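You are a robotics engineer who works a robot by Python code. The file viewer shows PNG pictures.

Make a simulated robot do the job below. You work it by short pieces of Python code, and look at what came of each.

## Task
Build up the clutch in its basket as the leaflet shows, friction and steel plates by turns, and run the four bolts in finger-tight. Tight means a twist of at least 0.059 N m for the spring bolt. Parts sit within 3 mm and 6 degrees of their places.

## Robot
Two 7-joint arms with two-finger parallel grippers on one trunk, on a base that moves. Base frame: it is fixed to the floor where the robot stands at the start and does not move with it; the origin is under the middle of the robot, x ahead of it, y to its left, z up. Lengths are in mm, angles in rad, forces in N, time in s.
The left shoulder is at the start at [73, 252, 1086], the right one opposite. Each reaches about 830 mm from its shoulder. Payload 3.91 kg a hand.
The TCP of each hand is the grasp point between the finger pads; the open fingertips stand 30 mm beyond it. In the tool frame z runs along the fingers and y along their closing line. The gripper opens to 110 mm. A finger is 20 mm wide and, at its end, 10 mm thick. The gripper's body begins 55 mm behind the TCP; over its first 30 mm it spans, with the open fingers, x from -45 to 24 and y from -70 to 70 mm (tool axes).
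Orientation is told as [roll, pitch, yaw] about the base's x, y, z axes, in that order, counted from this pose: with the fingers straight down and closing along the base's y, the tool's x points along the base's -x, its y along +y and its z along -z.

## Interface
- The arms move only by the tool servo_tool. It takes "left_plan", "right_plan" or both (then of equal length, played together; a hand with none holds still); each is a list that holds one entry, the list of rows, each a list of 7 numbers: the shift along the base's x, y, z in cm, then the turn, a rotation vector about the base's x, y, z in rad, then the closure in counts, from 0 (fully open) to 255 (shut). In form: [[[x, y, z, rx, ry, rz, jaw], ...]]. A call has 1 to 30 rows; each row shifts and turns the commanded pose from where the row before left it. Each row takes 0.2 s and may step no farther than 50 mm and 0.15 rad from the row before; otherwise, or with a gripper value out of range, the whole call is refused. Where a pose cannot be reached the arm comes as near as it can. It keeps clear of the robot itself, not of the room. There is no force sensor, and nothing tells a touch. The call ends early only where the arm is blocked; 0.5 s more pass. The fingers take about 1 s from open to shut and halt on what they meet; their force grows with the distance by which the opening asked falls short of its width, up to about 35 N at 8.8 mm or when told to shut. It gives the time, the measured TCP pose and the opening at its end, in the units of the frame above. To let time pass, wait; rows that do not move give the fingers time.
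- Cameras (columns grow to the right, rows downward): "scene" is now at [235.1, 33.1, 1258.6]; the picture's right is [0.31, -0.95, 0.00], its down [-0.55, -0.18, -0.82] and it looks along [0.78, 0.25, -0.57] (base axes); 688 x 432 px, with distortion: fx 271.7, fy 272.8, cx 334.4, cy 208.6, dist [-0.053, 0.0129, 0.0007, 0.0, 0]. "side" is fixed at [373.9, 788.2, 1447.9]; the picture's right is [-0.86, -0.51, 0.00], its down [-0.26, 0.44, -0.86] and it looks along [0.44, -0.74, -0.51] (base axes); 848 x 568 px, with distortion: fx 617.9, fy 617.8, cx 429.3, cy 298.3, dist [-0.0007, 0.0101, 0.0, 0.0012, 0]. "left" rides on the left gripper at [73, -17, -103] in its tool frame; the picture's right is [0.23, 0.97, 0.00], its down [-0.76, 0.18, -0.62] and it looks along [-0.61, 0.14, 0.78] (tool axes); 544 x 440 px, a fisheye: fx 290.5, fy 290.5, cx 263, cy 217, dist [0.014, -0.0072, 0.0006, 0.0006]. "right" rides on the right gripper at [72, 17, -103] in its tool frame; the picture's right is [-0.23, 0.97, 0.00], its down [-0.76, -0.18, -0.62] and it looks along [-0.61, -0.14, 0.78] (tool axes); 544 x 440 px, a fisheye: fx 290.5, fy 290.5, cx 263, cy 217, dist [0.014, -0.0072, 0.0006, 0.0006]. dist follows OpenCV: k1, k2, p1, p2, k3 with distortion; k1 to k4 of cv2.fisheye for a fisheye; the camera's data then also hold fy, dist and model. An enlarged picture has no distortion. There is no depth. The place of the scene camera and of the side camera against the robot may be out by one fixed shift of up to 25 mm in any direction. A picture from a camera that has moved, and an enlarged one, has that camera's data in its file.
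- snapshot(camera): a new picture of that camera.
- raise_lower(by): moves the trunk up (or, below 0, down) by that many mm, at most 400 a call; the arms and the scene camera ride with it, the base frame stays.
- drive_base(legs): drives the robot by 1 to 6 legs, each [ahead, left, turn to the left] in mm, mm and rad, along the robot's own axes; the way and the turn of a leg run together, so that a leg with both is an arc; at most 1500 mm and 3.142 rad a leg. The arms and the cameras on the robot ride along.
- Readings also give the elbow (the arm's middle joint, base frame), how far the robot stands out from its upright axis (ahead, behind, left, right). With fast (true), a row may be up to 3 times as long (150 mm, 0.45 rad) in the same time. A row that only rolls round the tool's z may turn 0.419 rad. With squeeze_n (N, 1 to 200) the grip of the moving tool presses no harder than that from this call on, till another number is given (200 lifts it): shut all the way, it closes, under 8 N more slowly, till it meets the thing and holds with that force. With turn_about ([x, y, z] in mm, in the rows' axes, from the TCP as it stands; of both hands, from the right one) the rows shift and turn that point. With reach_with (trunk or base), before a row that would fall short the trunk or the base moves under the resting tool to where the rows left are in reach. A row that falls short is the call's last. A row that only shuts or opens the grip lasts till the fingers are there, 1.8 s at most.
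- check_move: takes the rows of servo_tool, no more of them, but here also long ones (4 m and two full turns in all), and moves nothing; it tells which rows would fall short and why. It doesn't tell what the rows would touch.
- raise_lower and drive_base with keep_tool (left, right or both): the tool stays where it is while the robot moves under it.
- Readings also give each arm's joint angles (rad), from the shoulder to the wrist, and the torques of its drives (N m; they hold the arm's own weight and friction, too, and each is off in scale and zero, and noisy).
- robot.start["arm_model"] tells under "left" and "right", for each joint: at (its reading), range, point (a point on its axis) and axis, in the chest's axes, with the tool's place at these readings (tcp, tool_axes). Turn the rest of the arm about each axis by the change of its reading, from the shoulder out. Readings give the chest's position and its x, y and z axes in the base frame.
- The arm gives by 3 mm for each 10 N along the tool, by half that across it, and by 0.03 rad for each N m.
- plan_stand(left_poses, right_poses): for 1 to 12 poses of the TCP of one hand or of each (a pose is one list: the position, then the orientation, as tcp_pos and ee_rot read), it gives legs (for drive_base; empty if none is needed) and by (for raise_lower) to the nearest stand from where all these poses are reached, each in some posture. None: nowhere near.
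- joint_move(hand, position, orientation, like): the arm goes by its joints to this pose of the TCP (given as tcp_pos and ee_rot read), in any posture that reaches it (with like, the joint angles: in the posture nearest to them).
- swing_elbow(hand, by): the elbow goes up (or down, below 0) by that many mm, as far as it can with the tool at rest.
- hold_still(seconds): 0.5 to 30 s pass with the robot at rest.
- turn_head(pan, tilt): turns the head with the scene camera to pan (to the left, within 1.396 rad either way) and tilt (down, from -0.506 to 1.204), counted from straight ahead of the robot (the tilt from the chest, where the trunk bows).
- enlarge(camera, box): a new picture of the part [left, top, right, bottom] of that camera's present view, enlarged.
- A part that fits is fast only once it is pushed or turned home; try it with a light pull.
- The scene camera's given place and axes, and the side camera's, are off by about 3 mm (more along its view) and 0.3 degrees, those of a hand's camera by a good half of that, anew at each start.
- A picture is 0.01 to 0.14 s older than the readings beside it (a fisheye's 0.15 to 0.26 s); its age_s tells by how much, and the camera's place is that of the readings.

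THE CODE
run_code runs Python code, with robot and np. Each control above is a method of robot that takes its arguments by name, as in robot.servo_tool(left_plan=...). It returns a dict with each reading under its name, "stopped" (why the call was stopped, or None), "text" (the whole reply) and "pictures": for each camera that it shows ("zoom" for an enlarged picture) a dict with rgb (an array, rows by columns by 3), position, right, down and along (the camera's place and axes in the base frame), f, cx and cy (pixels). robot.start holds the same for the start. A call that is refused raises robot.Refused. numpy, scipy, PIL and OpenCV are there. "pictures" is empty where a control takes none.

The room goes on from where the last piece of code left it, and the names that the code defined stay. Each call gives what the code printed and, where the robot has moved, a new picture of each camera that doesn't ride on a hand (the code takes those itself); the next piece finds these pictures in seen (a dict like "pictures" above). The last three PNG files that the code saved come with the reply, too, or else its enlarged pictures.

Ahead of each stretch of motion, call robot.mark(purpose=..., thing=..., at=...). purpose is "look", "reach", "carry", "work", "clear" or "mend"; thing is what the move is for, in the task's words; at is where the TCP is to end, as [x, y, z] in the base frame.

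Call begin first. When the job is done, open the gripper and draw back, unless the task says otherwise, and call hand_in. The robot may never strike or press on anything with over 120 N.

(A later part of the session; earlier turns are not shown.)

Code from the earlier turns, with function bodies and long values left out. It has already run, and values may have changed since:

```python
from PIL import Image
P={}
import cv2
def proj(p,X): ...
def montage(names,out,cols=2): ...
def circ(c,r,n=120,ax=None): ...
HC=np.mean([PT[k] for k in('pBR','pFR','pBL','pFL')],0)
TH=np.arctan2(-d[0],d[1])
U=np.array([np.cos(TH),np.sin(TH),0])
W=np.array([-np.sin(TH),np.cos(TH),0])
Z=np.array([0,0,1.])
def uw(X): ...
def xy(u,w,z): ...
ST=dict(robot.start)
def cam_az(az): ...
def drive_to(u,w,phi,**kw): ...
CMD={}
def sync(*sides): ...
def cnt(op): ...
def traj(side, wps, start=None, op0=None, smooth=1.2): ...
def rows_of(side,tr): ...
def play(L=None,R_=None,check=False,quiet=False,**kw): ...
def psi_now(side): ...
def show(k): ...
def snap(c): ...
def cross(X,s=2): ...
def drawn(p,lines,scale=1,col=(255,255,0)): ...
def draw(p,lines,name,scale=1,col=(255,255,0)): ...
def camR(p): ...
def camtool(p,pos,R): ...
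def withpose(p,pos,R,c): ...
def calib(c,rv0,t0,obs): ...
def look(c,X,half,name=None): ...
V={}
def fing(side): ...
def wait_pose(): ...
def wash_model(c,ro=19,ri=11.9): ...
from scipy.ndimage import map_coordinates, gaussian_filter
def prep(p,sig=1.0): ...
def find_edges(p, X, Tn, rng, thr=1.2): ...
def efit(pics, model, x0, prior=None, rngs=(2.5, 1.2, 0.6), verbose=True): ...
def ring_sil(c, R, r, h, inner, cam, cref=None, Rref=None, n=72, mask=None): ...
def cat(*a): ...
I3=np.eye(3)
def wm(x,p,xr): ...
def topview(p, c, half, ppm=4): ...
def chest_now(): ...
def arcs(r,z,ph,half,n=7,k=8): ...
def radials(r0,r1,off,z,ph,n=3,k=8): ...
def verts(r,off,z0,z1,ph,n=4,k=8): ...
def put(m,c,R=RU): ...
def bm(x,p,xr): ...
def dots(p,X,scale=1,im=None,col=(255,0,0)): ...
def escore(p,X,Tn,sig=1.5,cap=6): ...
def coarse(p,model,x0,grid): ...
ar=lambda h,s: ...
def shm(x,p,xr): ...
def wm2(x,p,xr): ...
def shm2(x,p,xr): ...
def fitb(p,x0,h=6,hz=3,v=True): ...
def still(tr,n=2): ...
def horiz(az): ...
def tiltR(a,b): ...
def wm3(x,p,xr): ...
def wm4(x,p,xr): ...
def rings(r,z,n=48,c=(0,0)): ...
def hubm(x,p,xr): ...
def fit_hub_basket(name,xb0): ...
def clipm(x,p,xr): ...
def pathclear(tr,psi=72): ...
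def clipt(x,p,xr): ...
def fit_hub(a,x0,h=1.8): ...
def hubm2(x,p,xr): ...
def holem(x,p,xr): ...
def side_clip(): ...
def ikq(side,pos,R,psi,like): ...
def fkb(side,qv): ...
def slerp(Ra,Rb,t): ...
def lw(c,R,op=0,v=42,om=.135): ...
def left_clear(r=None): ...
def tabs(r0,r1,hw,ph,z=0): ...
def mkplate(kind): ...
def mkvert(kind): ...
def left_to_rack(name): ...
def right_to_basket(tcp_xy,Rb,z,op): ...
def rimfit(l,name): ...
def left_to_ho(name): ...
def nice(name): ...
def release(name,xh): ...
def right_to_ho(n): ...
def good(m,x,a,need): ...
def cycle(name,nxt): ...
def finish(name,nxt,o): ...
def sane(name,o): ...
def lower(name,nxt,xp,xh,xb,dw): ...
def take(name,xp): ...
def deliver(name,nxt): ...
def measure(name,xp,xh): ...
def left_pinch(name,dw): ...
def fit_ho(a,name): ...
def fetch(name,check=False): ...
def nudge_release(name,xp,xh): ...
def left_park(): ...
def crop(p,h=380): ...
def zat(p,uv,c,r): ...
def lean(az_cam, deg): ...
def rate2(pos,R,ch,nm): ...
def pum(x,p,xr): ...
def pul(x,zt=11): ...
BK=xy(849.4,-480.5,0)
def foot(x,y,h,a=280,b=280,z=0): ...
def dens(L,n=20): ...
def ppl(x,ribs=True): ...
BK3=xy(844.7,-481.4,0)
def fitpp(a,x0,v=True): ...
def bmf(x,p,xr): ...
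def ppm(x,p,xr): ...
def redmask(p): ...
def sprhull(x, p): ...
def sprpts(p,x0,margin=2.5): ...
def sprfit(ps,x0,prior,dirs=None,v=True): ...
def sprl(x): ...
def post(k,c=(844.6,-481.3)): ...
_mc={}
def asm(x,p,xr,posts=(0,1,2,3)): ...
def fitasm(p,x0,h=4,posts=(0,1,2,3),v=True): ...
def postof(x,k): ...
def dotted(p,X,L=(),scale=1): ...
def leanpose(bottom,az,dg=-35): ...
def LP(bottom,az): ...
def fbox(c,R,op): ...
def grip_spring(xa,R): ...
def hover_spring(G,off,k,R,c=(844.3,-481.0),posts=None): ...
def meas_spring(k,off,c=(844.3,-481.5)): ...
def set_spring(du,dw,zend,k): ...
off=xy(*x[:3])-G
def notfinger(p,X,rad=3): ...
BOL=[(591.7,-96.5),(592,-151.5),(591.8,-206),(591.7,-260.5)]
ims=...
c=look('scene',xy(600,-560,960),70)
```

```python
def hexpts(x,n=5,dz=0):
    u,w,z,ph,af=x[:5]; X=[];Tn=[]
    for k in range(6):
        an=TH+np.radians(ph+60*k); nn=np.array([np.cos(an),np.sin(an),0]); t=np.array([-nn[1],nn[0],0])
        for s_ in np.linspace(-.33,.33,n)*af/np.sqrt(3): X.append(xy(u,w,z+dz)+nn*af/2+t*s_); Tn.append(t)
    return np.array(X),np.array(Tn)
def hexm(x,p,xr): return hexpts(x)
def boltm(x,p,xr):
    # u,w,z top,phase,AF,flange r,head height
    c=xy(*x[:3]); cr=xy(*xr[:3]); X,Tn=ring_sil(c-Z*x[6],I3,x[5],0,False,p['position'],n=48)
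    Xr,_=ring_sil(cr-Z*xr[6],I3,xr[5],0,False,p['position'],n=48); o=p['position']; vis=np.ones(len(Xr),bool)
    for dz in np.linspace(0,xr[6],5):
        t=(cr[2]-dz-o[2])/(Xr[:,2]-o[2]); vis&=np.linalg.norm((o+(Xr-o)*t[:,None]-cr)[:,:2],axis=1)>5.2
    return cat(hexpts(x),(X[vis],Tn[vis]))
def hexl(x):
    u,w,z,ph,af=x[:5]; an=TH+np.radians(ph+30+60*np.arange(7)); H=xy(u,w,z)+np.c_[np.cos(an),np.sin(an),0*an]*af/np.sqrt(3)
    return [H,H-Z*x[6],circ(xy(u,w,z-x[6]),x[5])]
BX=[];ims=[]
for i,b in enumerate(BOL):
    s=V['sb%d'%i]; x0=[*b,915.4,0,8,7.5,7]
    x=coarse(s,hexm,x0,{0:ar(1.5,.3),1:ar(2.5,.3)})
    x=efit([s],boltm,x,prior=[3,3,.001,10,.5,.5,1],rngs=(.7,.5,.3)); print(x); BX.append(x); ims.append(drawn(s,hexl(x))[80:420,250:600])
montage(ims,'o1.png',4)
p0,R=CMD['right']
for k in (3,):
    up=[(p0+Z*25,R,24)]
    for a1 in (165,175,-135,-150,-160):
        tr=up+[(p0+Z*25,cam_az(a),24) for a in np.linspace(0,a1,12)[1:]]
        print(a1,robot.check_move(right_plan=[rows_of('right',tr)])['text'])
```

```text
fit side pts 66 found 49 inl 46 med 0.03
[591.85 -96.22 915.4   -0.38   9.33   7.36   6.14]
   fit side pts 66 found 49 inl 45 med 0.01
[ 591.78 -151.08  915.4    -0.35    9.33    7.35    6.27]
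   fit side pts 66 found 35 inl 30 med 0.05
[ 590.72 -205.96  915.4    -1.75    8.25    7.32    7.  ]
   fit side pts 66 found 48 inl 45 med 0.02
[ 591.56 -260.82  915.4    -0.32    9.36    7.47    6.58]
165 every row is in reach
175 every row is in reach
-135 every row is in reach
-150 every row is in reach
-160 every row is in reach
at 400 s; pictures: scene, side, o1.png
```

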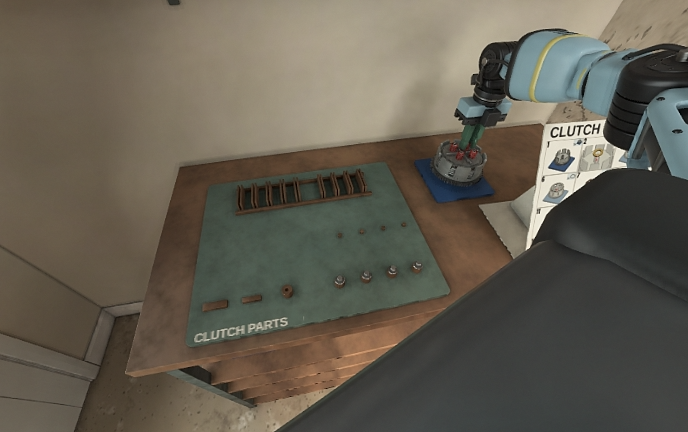

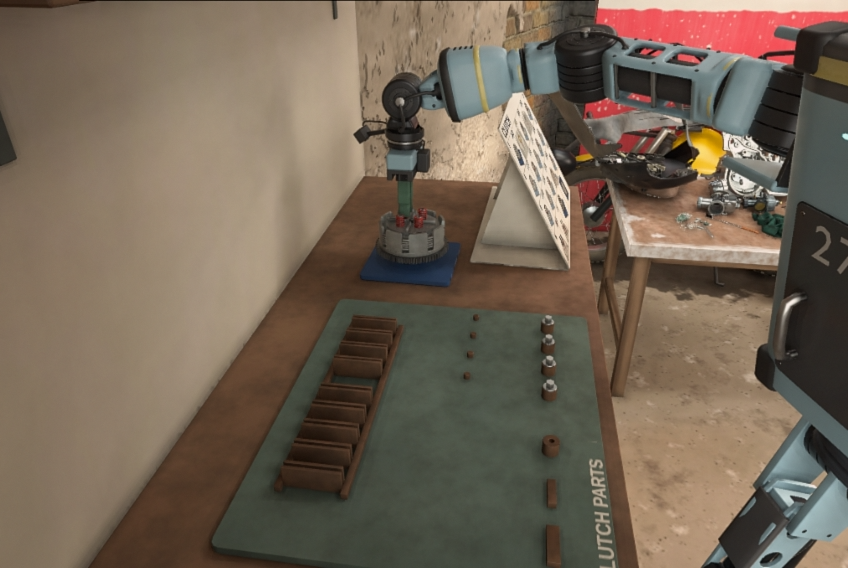

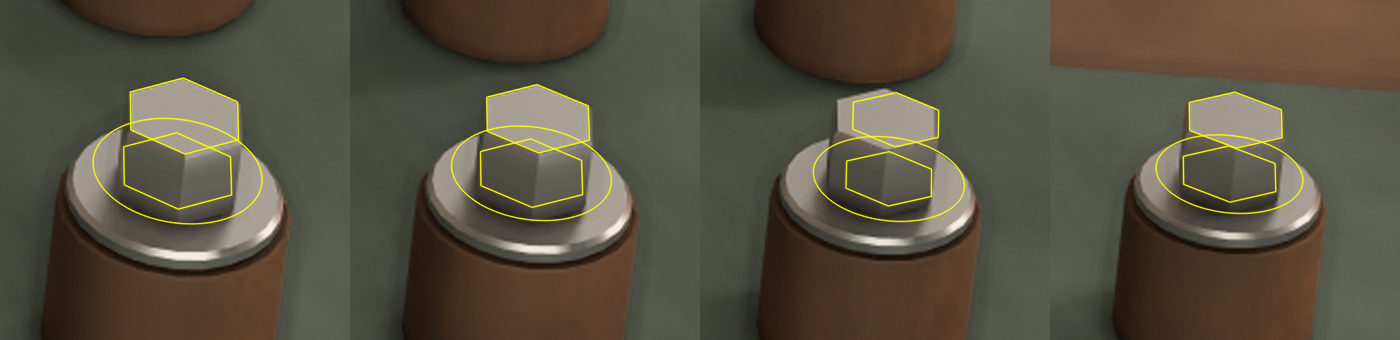

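```python
BX=[];ims=[]
for i,b in enumerate(BOL):
    s=V['sb%d'%i]; x0=[*b,915.4,0,9.35,9.2,8]
    x=coarse(s,hexm,x0,{0:ar(1.5,.3),1:ar(2.5,.3)}); x=coarse(s,boltm,x,{5:ar(1,.2),6:ar(1.5,.25)})
    x=efit([s],boltm,x,prior=[3,3,.001,10,.5,.5,1],rngs=(.7,.5,.3)); print(x); BX.append(x); ims.append(drawn(s,hexl(x))[80:420,250:600])
for i,b in enumerate(BOL):
    c=V['cb%d'%i]; x=coarse(c,hexm,BX[i],{0:ar(5,.4),1:ar(5,.4)}); x=efit([c],boltm,x,prior=[3,3,.001,10,.1,.3,.3],rngs=(.7,.5,.3)); print('scene',x); ims.append(drawn(c,hexl(x))[50:390,170:520])
montage(ims,'o1.png',4)
```

```text
fit side pts 69 found 67 inl 65 med 0.02
[591.84 -96.2  915.4   -0.33   9.35   9.42   8.58]
   fit side pts 69 found 69 inl 68 med 0.01
[ 591.77 -151.08  915.4    -0.39    9.33    9.44    8.56]
   fit side pts 70 found 69 inl 67 med 0.02
[ 591.68 -205.96  915.4    -0.62    9.36    9.45    8.54]
   fit side pts 69 found 68 inl 65 med 0.02
[ 591.57 -260.82  915.4    -0.31    9.36    9.44    8.53]
   fit scene pts 73 found 72 inl 65 med 0.04
scene [592.25 -96.95 915.4    0.28   9.34   9.45   8.83]
   fit scene pts 72 found 62 inl 60 med 0.04
scene [ 592.2  -151.78  915.4     0.6     9.28    9.44    8.74]
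   fit scene pts 71 found 67 inl 59 med 0.05
scene [ 592.19 -206.64  915.4     0.26    9.32    9.44    8.7 ]
   fit scene pts 70 found 69 inl 62 med 0.06
scene [ 592.17 -261.5   915.4    -0.19    9.3     9.45    8.59]
at 400 s; pictures: o1.png
```

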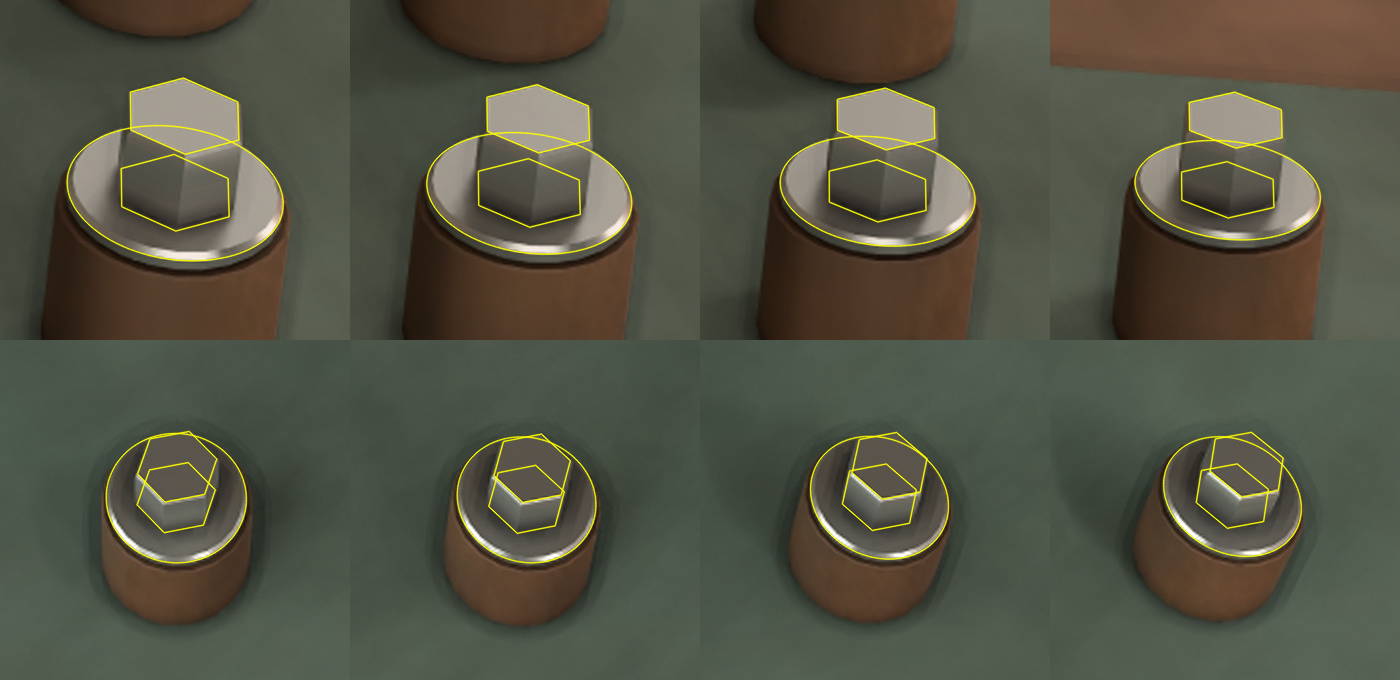

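```python
p0,R=CMD['right']; R90=cam_az(89.7)
def bpos(i): return xy(BX[i][0]-3.6,BX[i][1],0)
Bp=bpos(3)
tr=traj('right',[(p0+Z*22,R,24,14),(p0+Z*38+W*14,R,24,24),(xy(800,-350,1040),cam_az(30),24,44),(Bp+Z*995+U*25,R90,24,44),(Bp+Z*965,R90,24,26),(Bp+Z*941,R90,24,14)],op0=24)
print(len(tr),pathclear(tr,78))
if play(R_=[(p0,R,24)]+tr,check=True):
    robot.mark(purpose='clear',thing='spring',at=[float(v) for v in p0+Z*30])
    r=play(R_=[(p0,R,24)],quiet=True); print(ST['right_opening'])
    robot.mark(purpose='reach',thing='spring bolt',at=[float(v) for v in Bp+Z*937])
    r=play(R_=still(tr,2))
def fitbolt(a,x0,h=3,zp=3):
    x=coarse(a,boltm,x0,{0:ar(h,.4),1:ar(h,.4)})
    return efit([a],boltm,x,prior=[3,3,zp,10,.03,.03,.05],rngs=(.9,.6,.4))
a=look('right',Bp+Z*910,20,'rb4'); sb=look('side',BK+Z*975-U*2,30)
xa=fitbolt(a,[*uw(Bp)[:2],913.4,0,9.35,9.44,8.55]); print(xa)
montage([drawn(a,hexl(xa)+fing('right')),sb['rgb']],'o1.png')
```

```text
19 [(23, 93), (45, 96), (51, 89), (66, 112), (71, 117), (83, 131), (100, 149), (118, 171), (118, 174), (112, 173)]
check 20 rows: every row is in reach
25.7
right t 405.7 uw [ 593.58 -259.63  943.5 ] err [5.61 1.18 2.5 ] rot err(deg) [0.34 0.06 0.08] open 24.8 psi 76 q [1.997, 1.435, -2.234, 2.374, -1.876, 1.237, -0.239] leaf 111
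   fit right pts 71 found 71 inl 70 med 0.03
[ 587.98 -262.95  912.87   -0.09    9.35    9.44    8.54]
at 406 s; pictures: scene, side, o1.png
```

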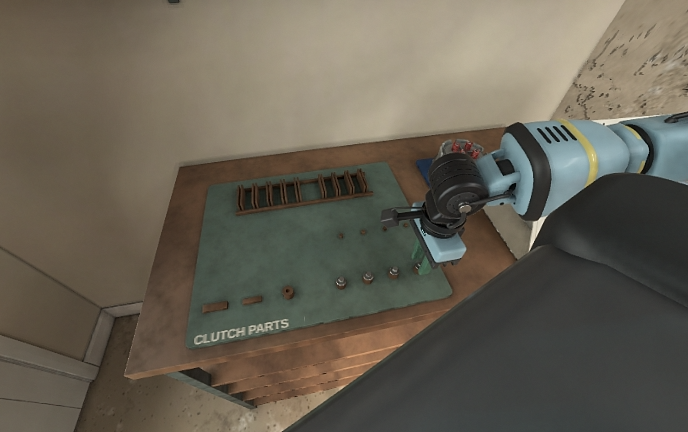

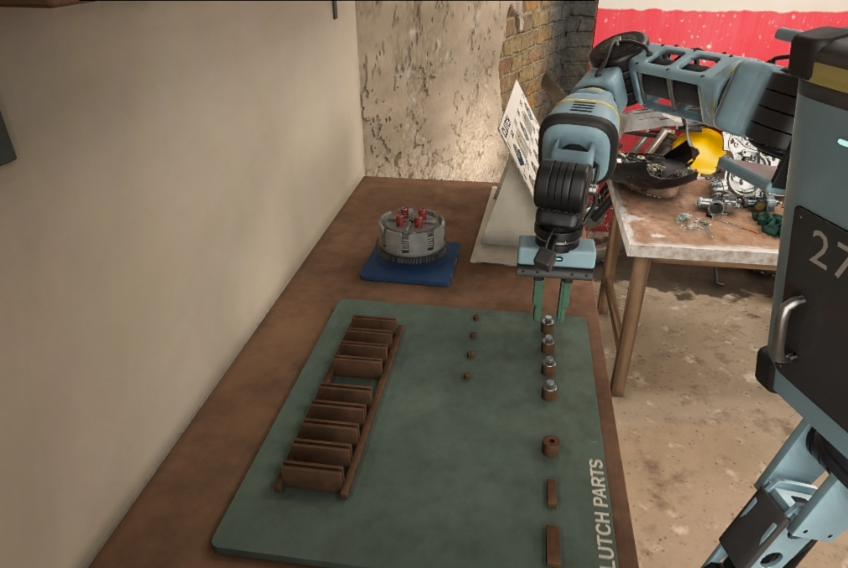

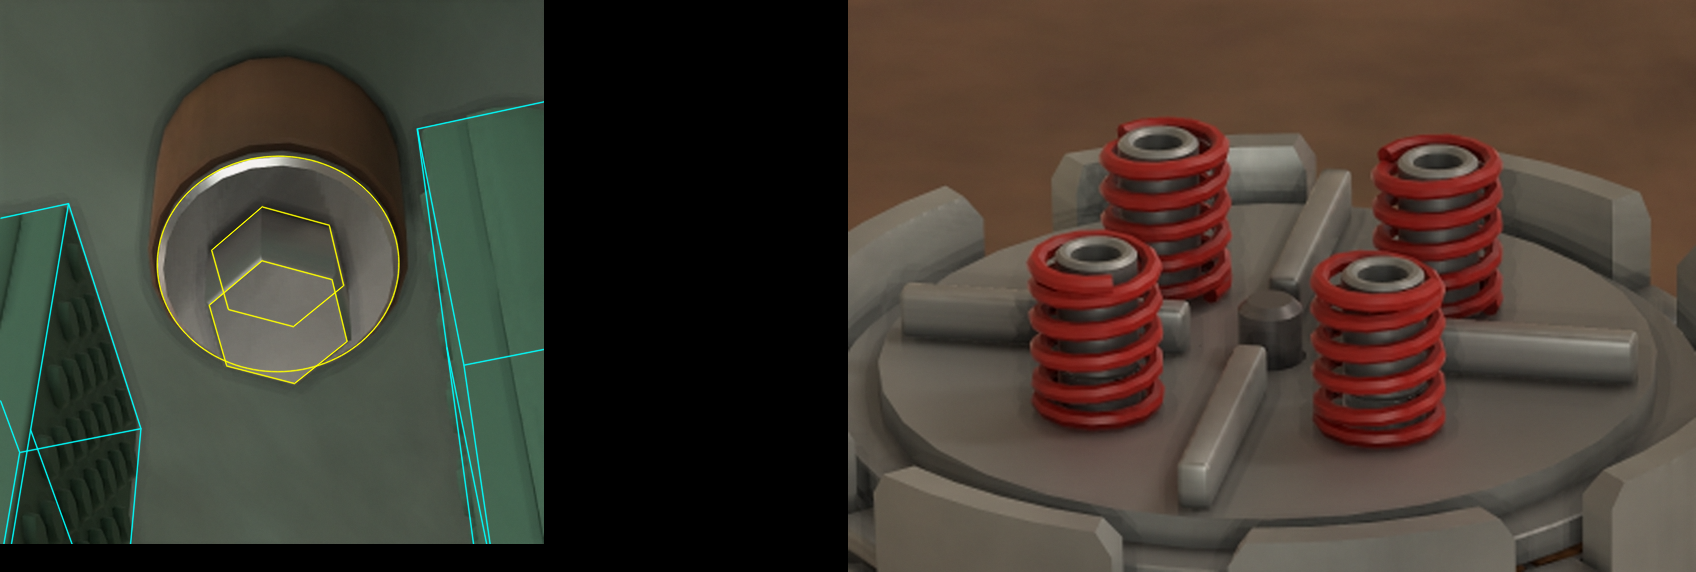

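```python
def grip_bolt(xa):
    G=xy(xa[0],xa[1],xa[2]+23.3); R=cam_az(90+xa[3])
    tr=still(traj('right',[(G,R,24,4)]),1)+[(G,R,0)]
    play(R_=still(tr,1),squeeze_n=200)
    a=look('right',G-Z*26,18); s=look('side',G-Z*22+U*3.6,18)
    x=efit([a],boltmv,xa,prior=[3,3,.3,10,.03,.03,.05],rngs=(1.2,.7,.4)); print('in hand',x,'offset in tool',R.T@(xy(*x[:3])-G))
    montage([drawn(a,hexl(x)),s['rgb']],'o1.png')
    return G,R,x
def boltmv(x,p,xr):
    key=(id(p),tuple(np.round(xr,4)),'b')
    if key not in _mc: _mc[key]=notfinger(p,boltm(xr,p,xr)[0],5)
    X,T_=boltm(x,p,xr); m=_mc[key]; return X[m],T_[m]
G,Rg,xh=grip_bolt(xa)
```

```text
right t 407.3 uw [ 593.5  -263.81  938.9 ] err [ 5.51 -0.86  2.73] rot err(deg) [ 0.46 -0.06 -0.13] open 8.8 psi 76 q [1.984, 1.438, -2.238, 2.367, -1.888, 1.227, -0.243] leaf 108
   fit right pts 23 found 23 inl 22 med 0.03
in hand [ 588.02 -262.42  912.75    0.08    9.35    9.43    8.53] offset in tool [ 0.53  0.03 23.42]
at 407 s; pictures: scene, side, o1.png
```

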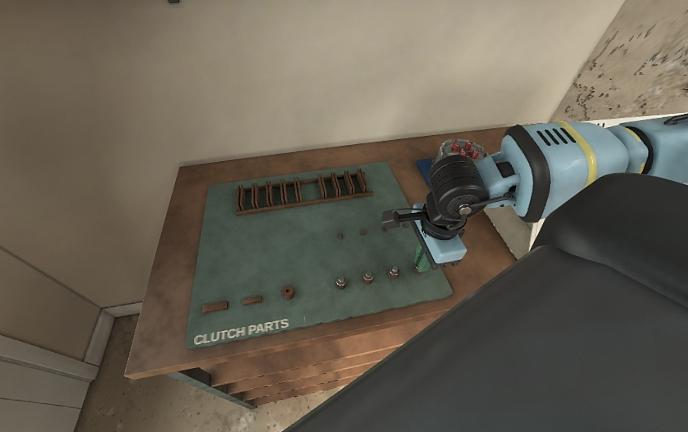

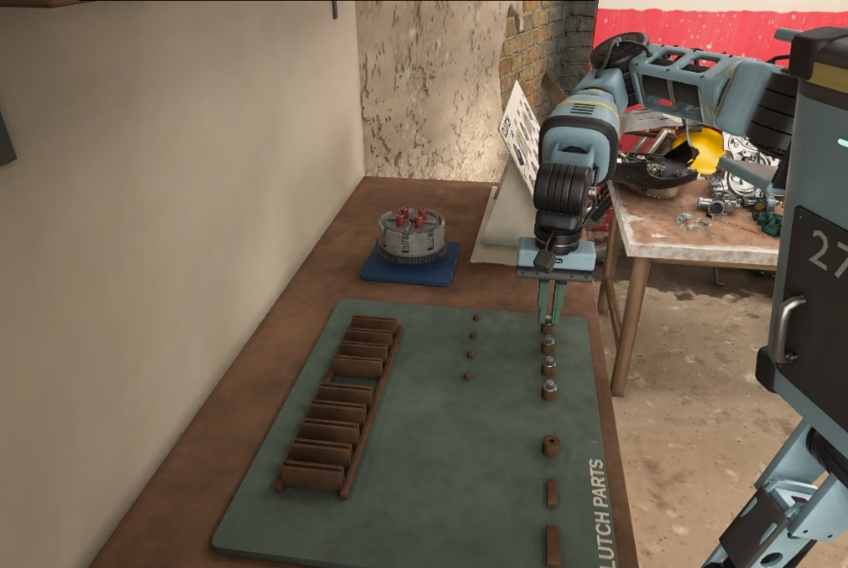

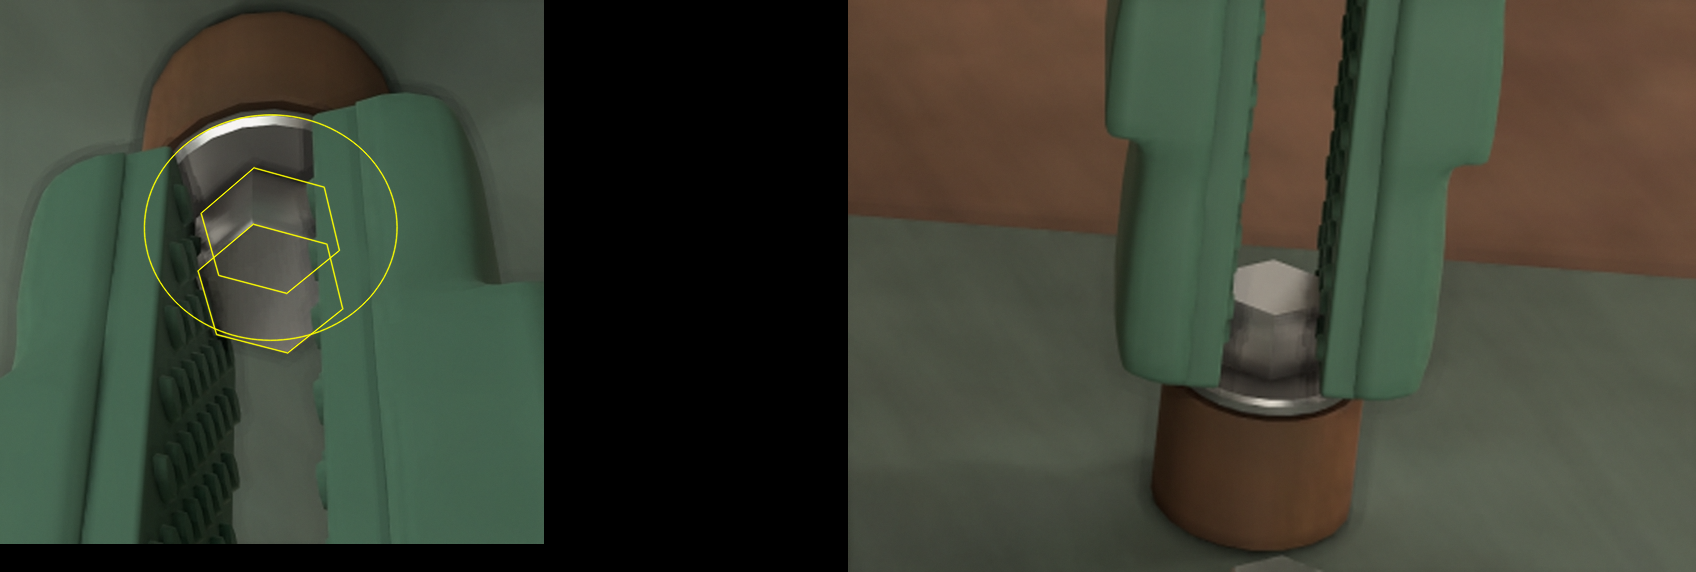

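```python
AZ0=160.
def carry_bolt(G,Rg,xh,k,zh,c=(844.2,-481.8)):
    ot=Rg.T@(xy(*xh[:3])-G); R=cam_az(AZ0); T=post(k,c)-(R@ot)*[1,1,0]
    tr=traj('right',[(G+Z*24,Rg,0,12),(G+Z*62+U*15,Rg,0,34),(xy(800,-350,1054),cam_az(140),0,44),(T+Z*1054,R,0,36),(T+Z*zh,R,0,12)])
    print(len(tr),pathclear(tr,78)[-5:])
    if not play(R_=tr,check=True): return
    robot.mark(purpose='carry',thing='spring bolt',at=[float(v) for v in T+Z*1022])
    play(R_=still(tr,2)); return ot
def see_bolt(k,nm=None,half=16):
    s=look('side',post(k,(847.2,-479))+Z*994,half); c1=look('scene',post(k,(848.5,-481))+Z*992,half+6); a=look('right',post(k)+Z*990,26); a2=look('right',BK3+Z*975,72)
    montage([s['rgb'],c1['rgb'],a['rgb'],a2['rgb']],'o1.png'); return s,c1,a,a2
ot=carry_bolt(G,Rg,xh,3,1036)
s,c1,a,a2=see_bolt(3)
```

```text
17 [(78, 101), (71, 85), (60, 84), (56, 77), (44, 75)]
check 17 rows: every row is in reach
right t 411.2 uw [ 867.36 -497.27 1037.6 ] err [5.42 2.83 1.6 ] rot err(deg) [-0.01  0.13  0.14] open 8.8 psi 77 q [1.953, 1.187, -1.95, 0.897, -1.384, 1.45, -2.761] leaf 48
at 411 s; pictures: scene, side, o1.png
```

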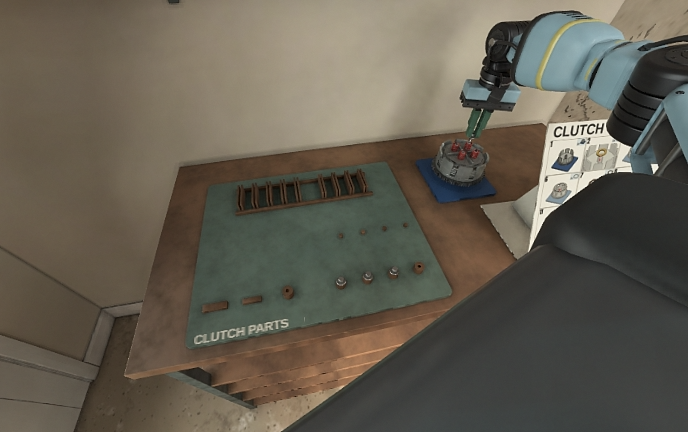

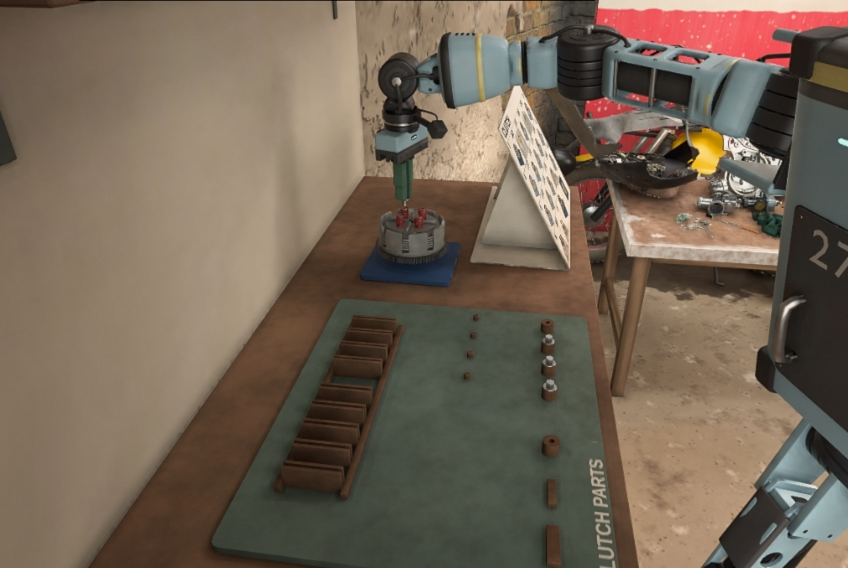

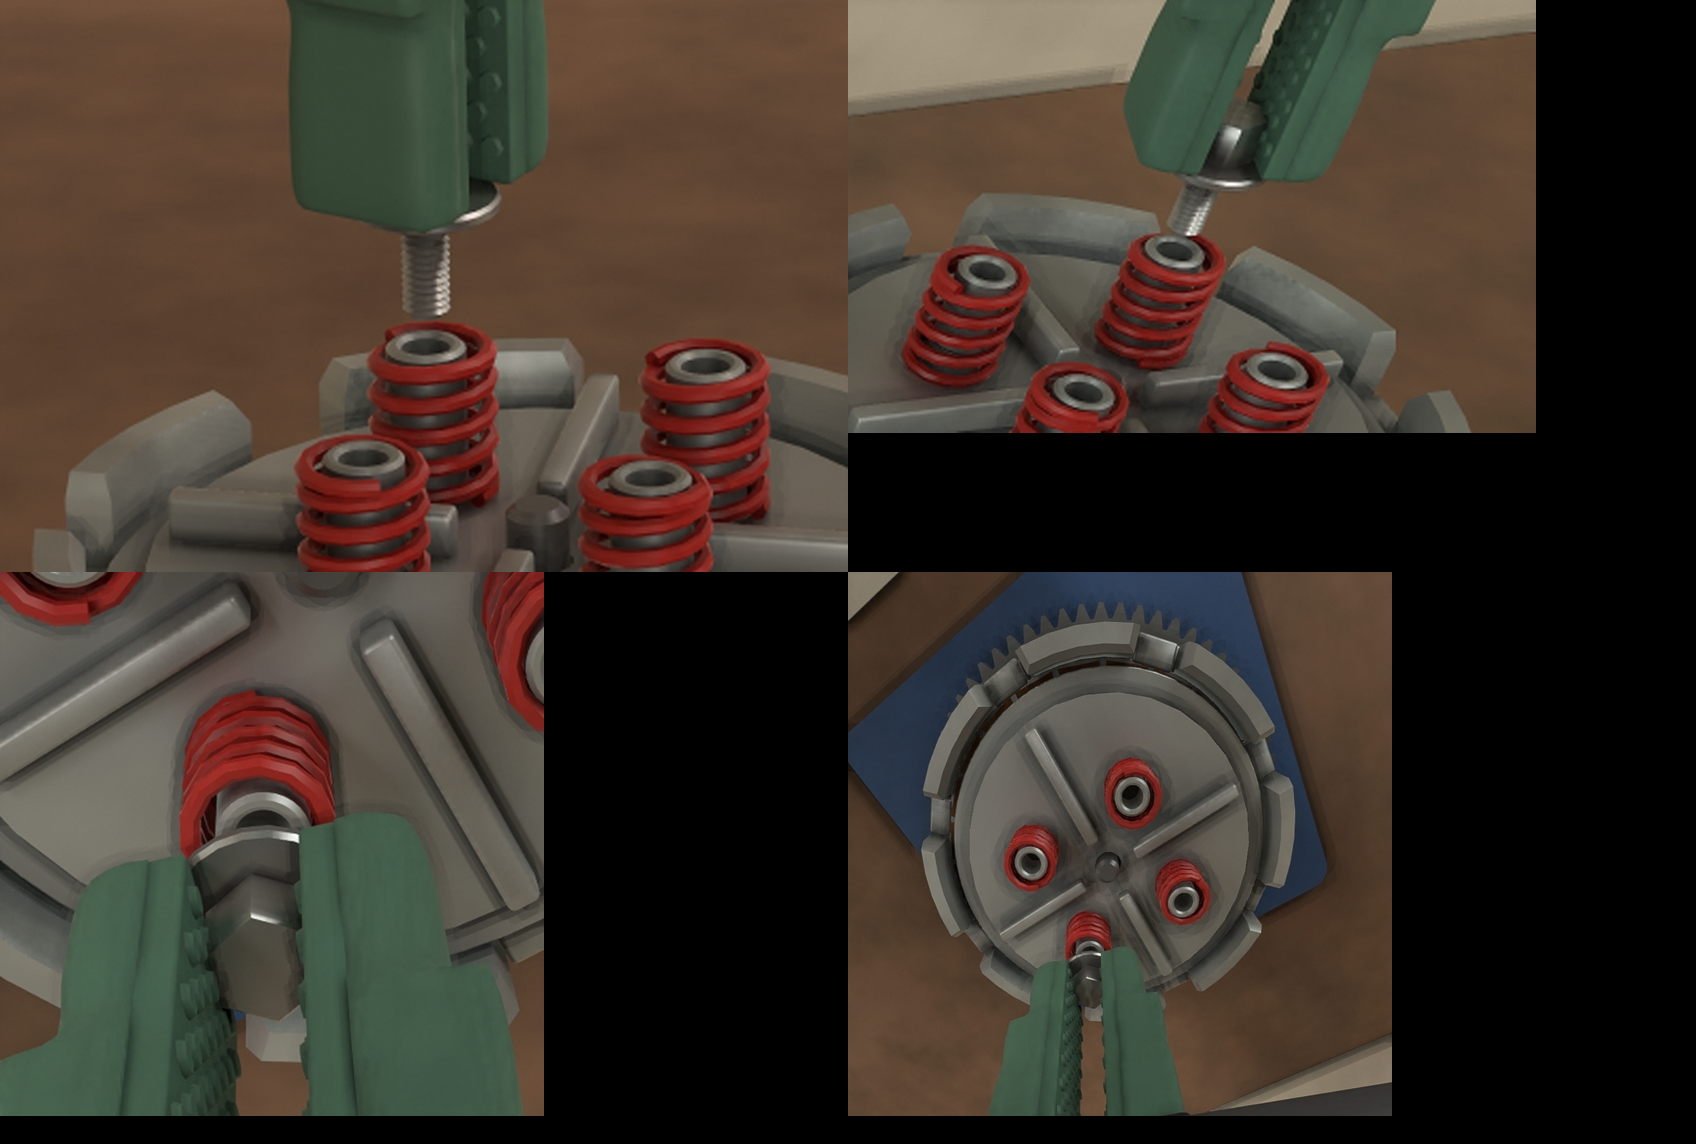

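```python
def postm(x,p,xr):
    c=xy(*x[:3]); return cat(ring_sil(c,I3,3.53,0,False,p['position'],n=40),ring_sil(c-Z*0.6,I3,5.0,0,False,p['position'],n=24,mask=lambda t:np.abs(np.cos(t-np.arctan2(*(p['position']-c)[1::-1])))<0.6))
def hole_in(p,c0,h=3):
    x=coarse(p,postm,c0,{0:ar(h,.3),1:ar(h+1,.3)}); return xy(*efit([p],postm,x,prior=[3,3,.001],rngs=(.6,.4),verbose=False))
def strip(p,c,hs,ls):
    v=c-p['position']; n=np.cross(Z,v); n/=np.linalg.norm(n)
    X=c+hs[:,None,None]*Z-ls[None,:,None]*n; uv=proj(p,X.reshape(-1,3))
    im=np.stack([map_coordinates(p['rgb'][...,k].astype(float),[uv[:,1],uv[:,0]],order=1,mode='nearest') for k in range(3)],-1).reshape(len(hs),len(ls),3)
    return im,-n
def shank_lat(p,c,h1,h2):
    ls=np.arange(-7,7.01,.05); im,n=strip(p,c,np.arange(h1,h2,.1),ls); pr=im.mean(0)
    sat=(pr[:,0]-pr[:,2])/(pr.sum(1)/3); lo=np.percentile(sat,15); out=[]
    i0=np.argmin(np.convolve(sat,np.ones(100)/100,'same')[50:-50])+50
    for sg in(-1,1):
        bg=np.median(sat[np.clip(i0+sg*np.arange(70,90),0,len(sat)-1)]); th=(bg+lo)/2; i=i0+sg*30
        while 0<i<len(sat)-1 and sat[i]<th: i+=sg
        out.append(ls[i])
    return np.mean(out),out[1]-out[0],n
def bolt_offset(s,c1,k,h1,h2):
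    A=[];b=[];ims=[]
    for p,c0,hh in((s,[*uw(post(k,(847.2,-479)))[:2],986.6],(h1,h2)),(c1,[*uw(post(k,(848.5,-481)))[:2],985.5],(h1,h1+4))):
        c=hole_in(p,c0); l,wd,n=shank_lat(p,c,*hh); A.append(n[:2]); b.append(l); print('  hole',uw(c),'lat %.2f width %.2f'%(l,wd),'dir',uw(n)[:2])
        im,_=strip(p,c,np.arange(32,-8,-.08),np.arange(-14,14,.08)); im=np.ascontiguousarray(im.clip(0,255).astype(np.uint8))
        for l_ in(-3,3): cv2.line(im,(int((l_+14)/.08),0),(int((l_+14)/.08),500),(0,255,255),1)
        for h_ in range(0,31,5): cv2.line(im,(0,int((32-h_)/.08)),(25,int((32-h_)/.08)),(255,255,0),1)
        ims.append(im)
    montage(ims,'o2.png'); d=np.linalg.solve(np.array(A),b); return np.r_[d,0]
d=bolt_offset(s,c1,3,7,12); print('tip offset',uw(d))
xb=fitasm(a2,[844.2,-481.8,967.],h=4,posts=(0,1,2)); print(xb,'post',postof(xb,3),'bolt',uw(CMD['right'][0]+CMD['right'][1]@ot))
```

```text
hole [ 864.45 -496.9   986.6 ] lat 0.32 width 5.85 dir [-0.98 -0.19]
  hole [ 865.78 -498.71  985.5 ] lat -0.25 width 5.80 dir [-0.67 -0.74]
tip offset [-0.48  0.77  0.  ]
   fit right pts 193 found 174 inl 147 med 0.06
[ 845.08 -482.87  967.5    -1.71   15.14] post [ 862.26 -501.04  982.64] bolt [ 861.46 -499.89 1012.58]
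at 411 s; pictures: o2.png
```

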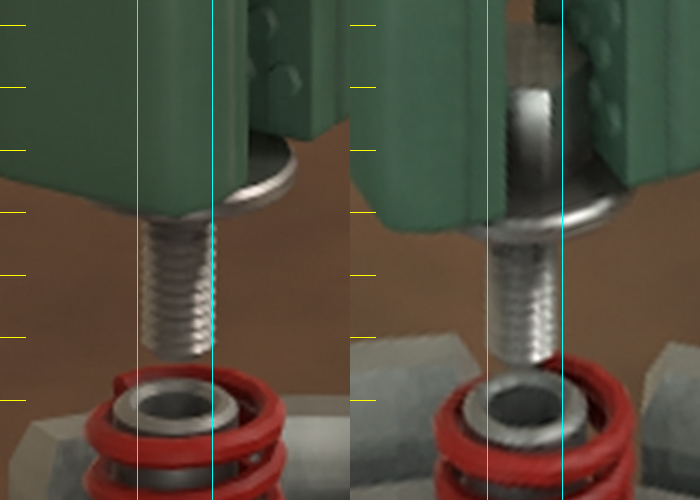

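```python
p0,R=CMD['right']; T=p0*[1,1,0]+xy(.55,-.85,0)
r=play(R_=still(traj('right',[(T+Z*1033.3,R,0,2.5),(T+Z*1029.2,R,0,2.5)]),2))
s,c1,a,a2=see_bolt(3)
def strips(s,c1,k,out='o2.png'):
    ims=[]
    for p,c in ((s,HS),(c1,HC)):
        im,_=strip(p,c,np.arange(32,-8,-.08),np.arange(-14,14,.08)); im=np.ascontiguousarray(im.clip(0,255).astype(np.uint8))
        for l_ in(-3,3): cv2.line(im,(int((l_+14)/.08),0),(int((l_+14)/.08),500),(0,255,255),1)
        for h_ in range(0,31,1): cv2.line(im,(0,int((32-h_)/.08)),(25 if h_%5==0 else 10,int((32-h_)/.08)),(255,255,0),1)
        ims.append(im)
    montage(ims,out)
HS=xy(864.45,-496.9,986.6); HC=xy(865.78,-498.71,985.5); strips(s,c1,3); print(ST['right_joint torques'])
```

```text
right t 412.5 uw [ 868.03 -500.14 1032.6 ] err [5.54 0.81 3.4 ] rot err(deg) [0.09 0.09 0.14] open 8.8 psi 77 q [1.937, 1.185, -1.948, 0.892, -1.377, 1.438, -2.765] leaf 44
[13.08, -2.32, 5.18, -1.86, -0.09, 0.14, 0.01]
at 413 s; pictures: scene, side, o1.png, o2.png
```

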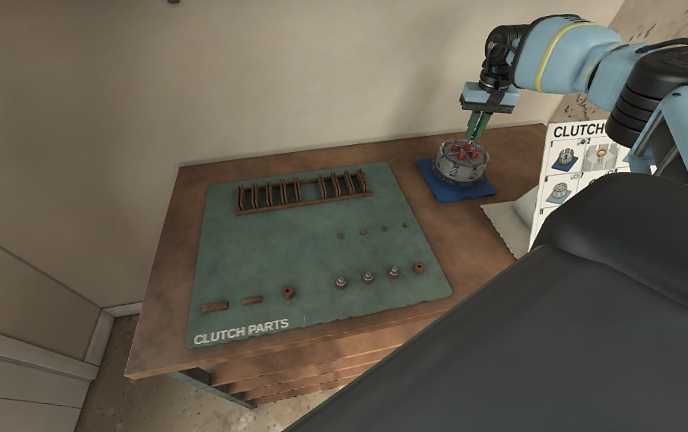

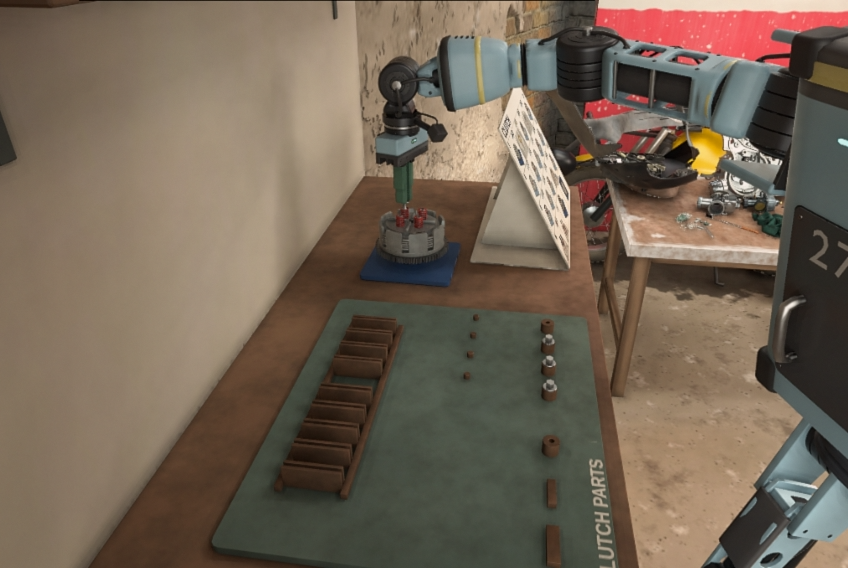

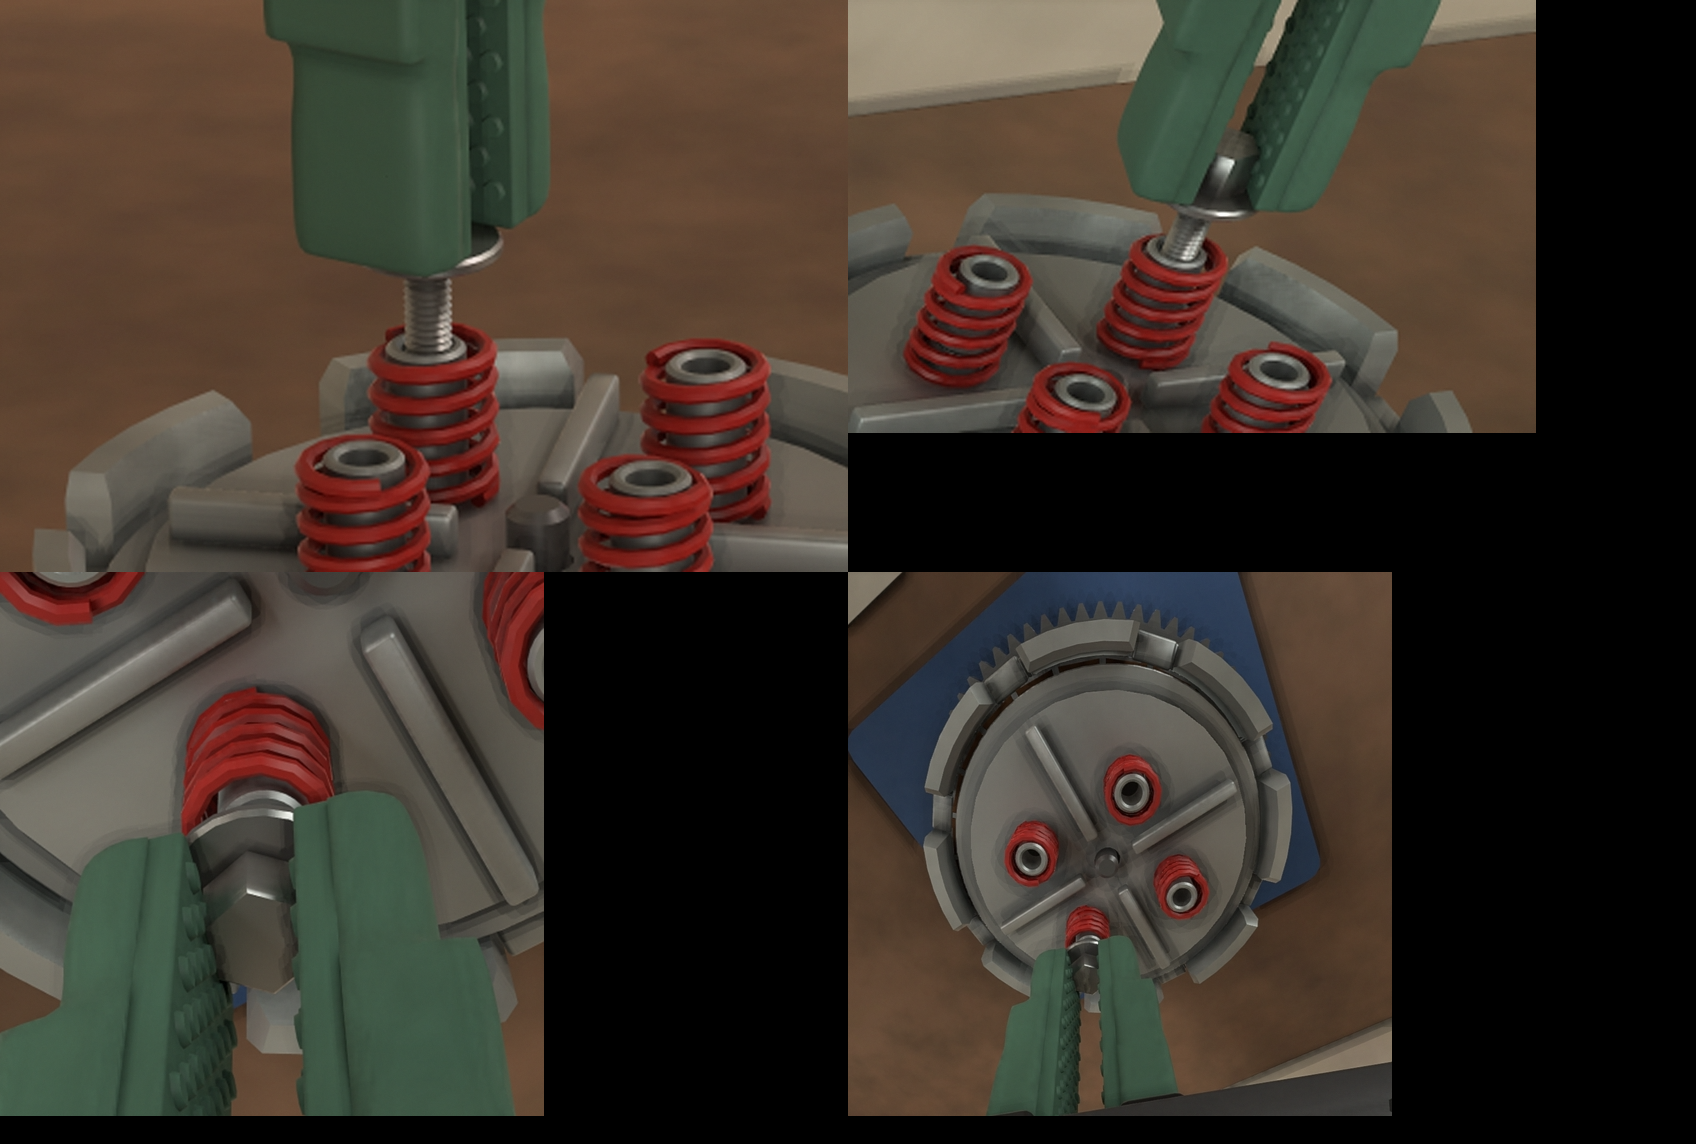

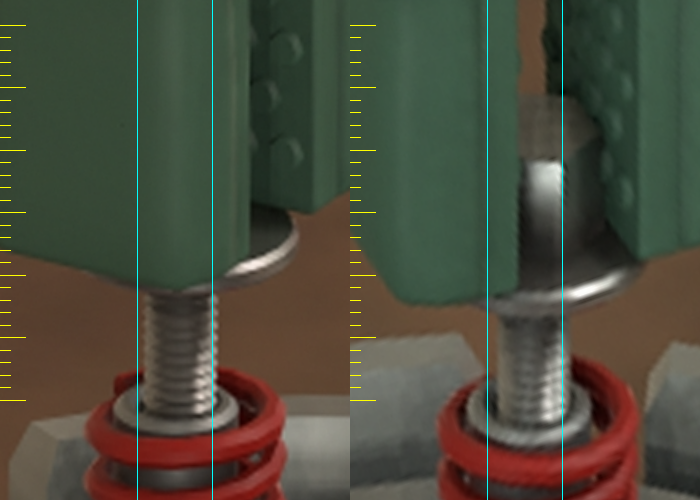

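```python
def az_now(): 
    x=CMD['right'][1][:,0]; return np.degrees(np.arctan2(x@W,x@U))
def roll_rows(p,a0,a1,op,step=23.5,dp=np.zeros(3)):
    n=int(np.ceil(abs(a1-a0)/step-1e-6)); return [(p+dp*(i+1)/n,cam_az(a0+(a1-a0)*(i+1)/n),op) for i in range(n)]
print(az_now())
p0,R=CMD['right']; p1=p0+xy(0.4,0,-1.0)
robot.mark(purpose='work',thing='spring bolt',at=[float(v) for v in p1-Z*12])
tr=[(p1,R,0)]+roll_rows(p1,160,-140,0,step=17,dp=-Z*0.85)
try:
    r=play(R_=still(tr,1)); print('shift allowed')
except robot.Refused as e:
    print('refused',e)
    p1=p1-Z*.5; tr=[(p1,R,0)]+roll_rows(p1,160,-140,0,step=17); r=play(R_=still(tr,1))
s,c1,a,a2=see_bolt(3); strips(s,c1,3); print(ST['right_joint torques'])
```

```text
160.0
right t 416.9 uw [ 868.5  -499.79 1032.1 ] err [5.61 1.16 4.75] rot err(deg) [-0.38  0.36  0.08] open 8.8 psi 70 q [2.051, 1.159, -2.162, 0.888, -1.274, 1.389, 2.464] leaf 51
shift allowed
[13.13, -4.77, 5.27, -3.09, -0.16, 0.18, -0.01]
at 417 s; pictures: scene, side, o1.png, o2.png
```

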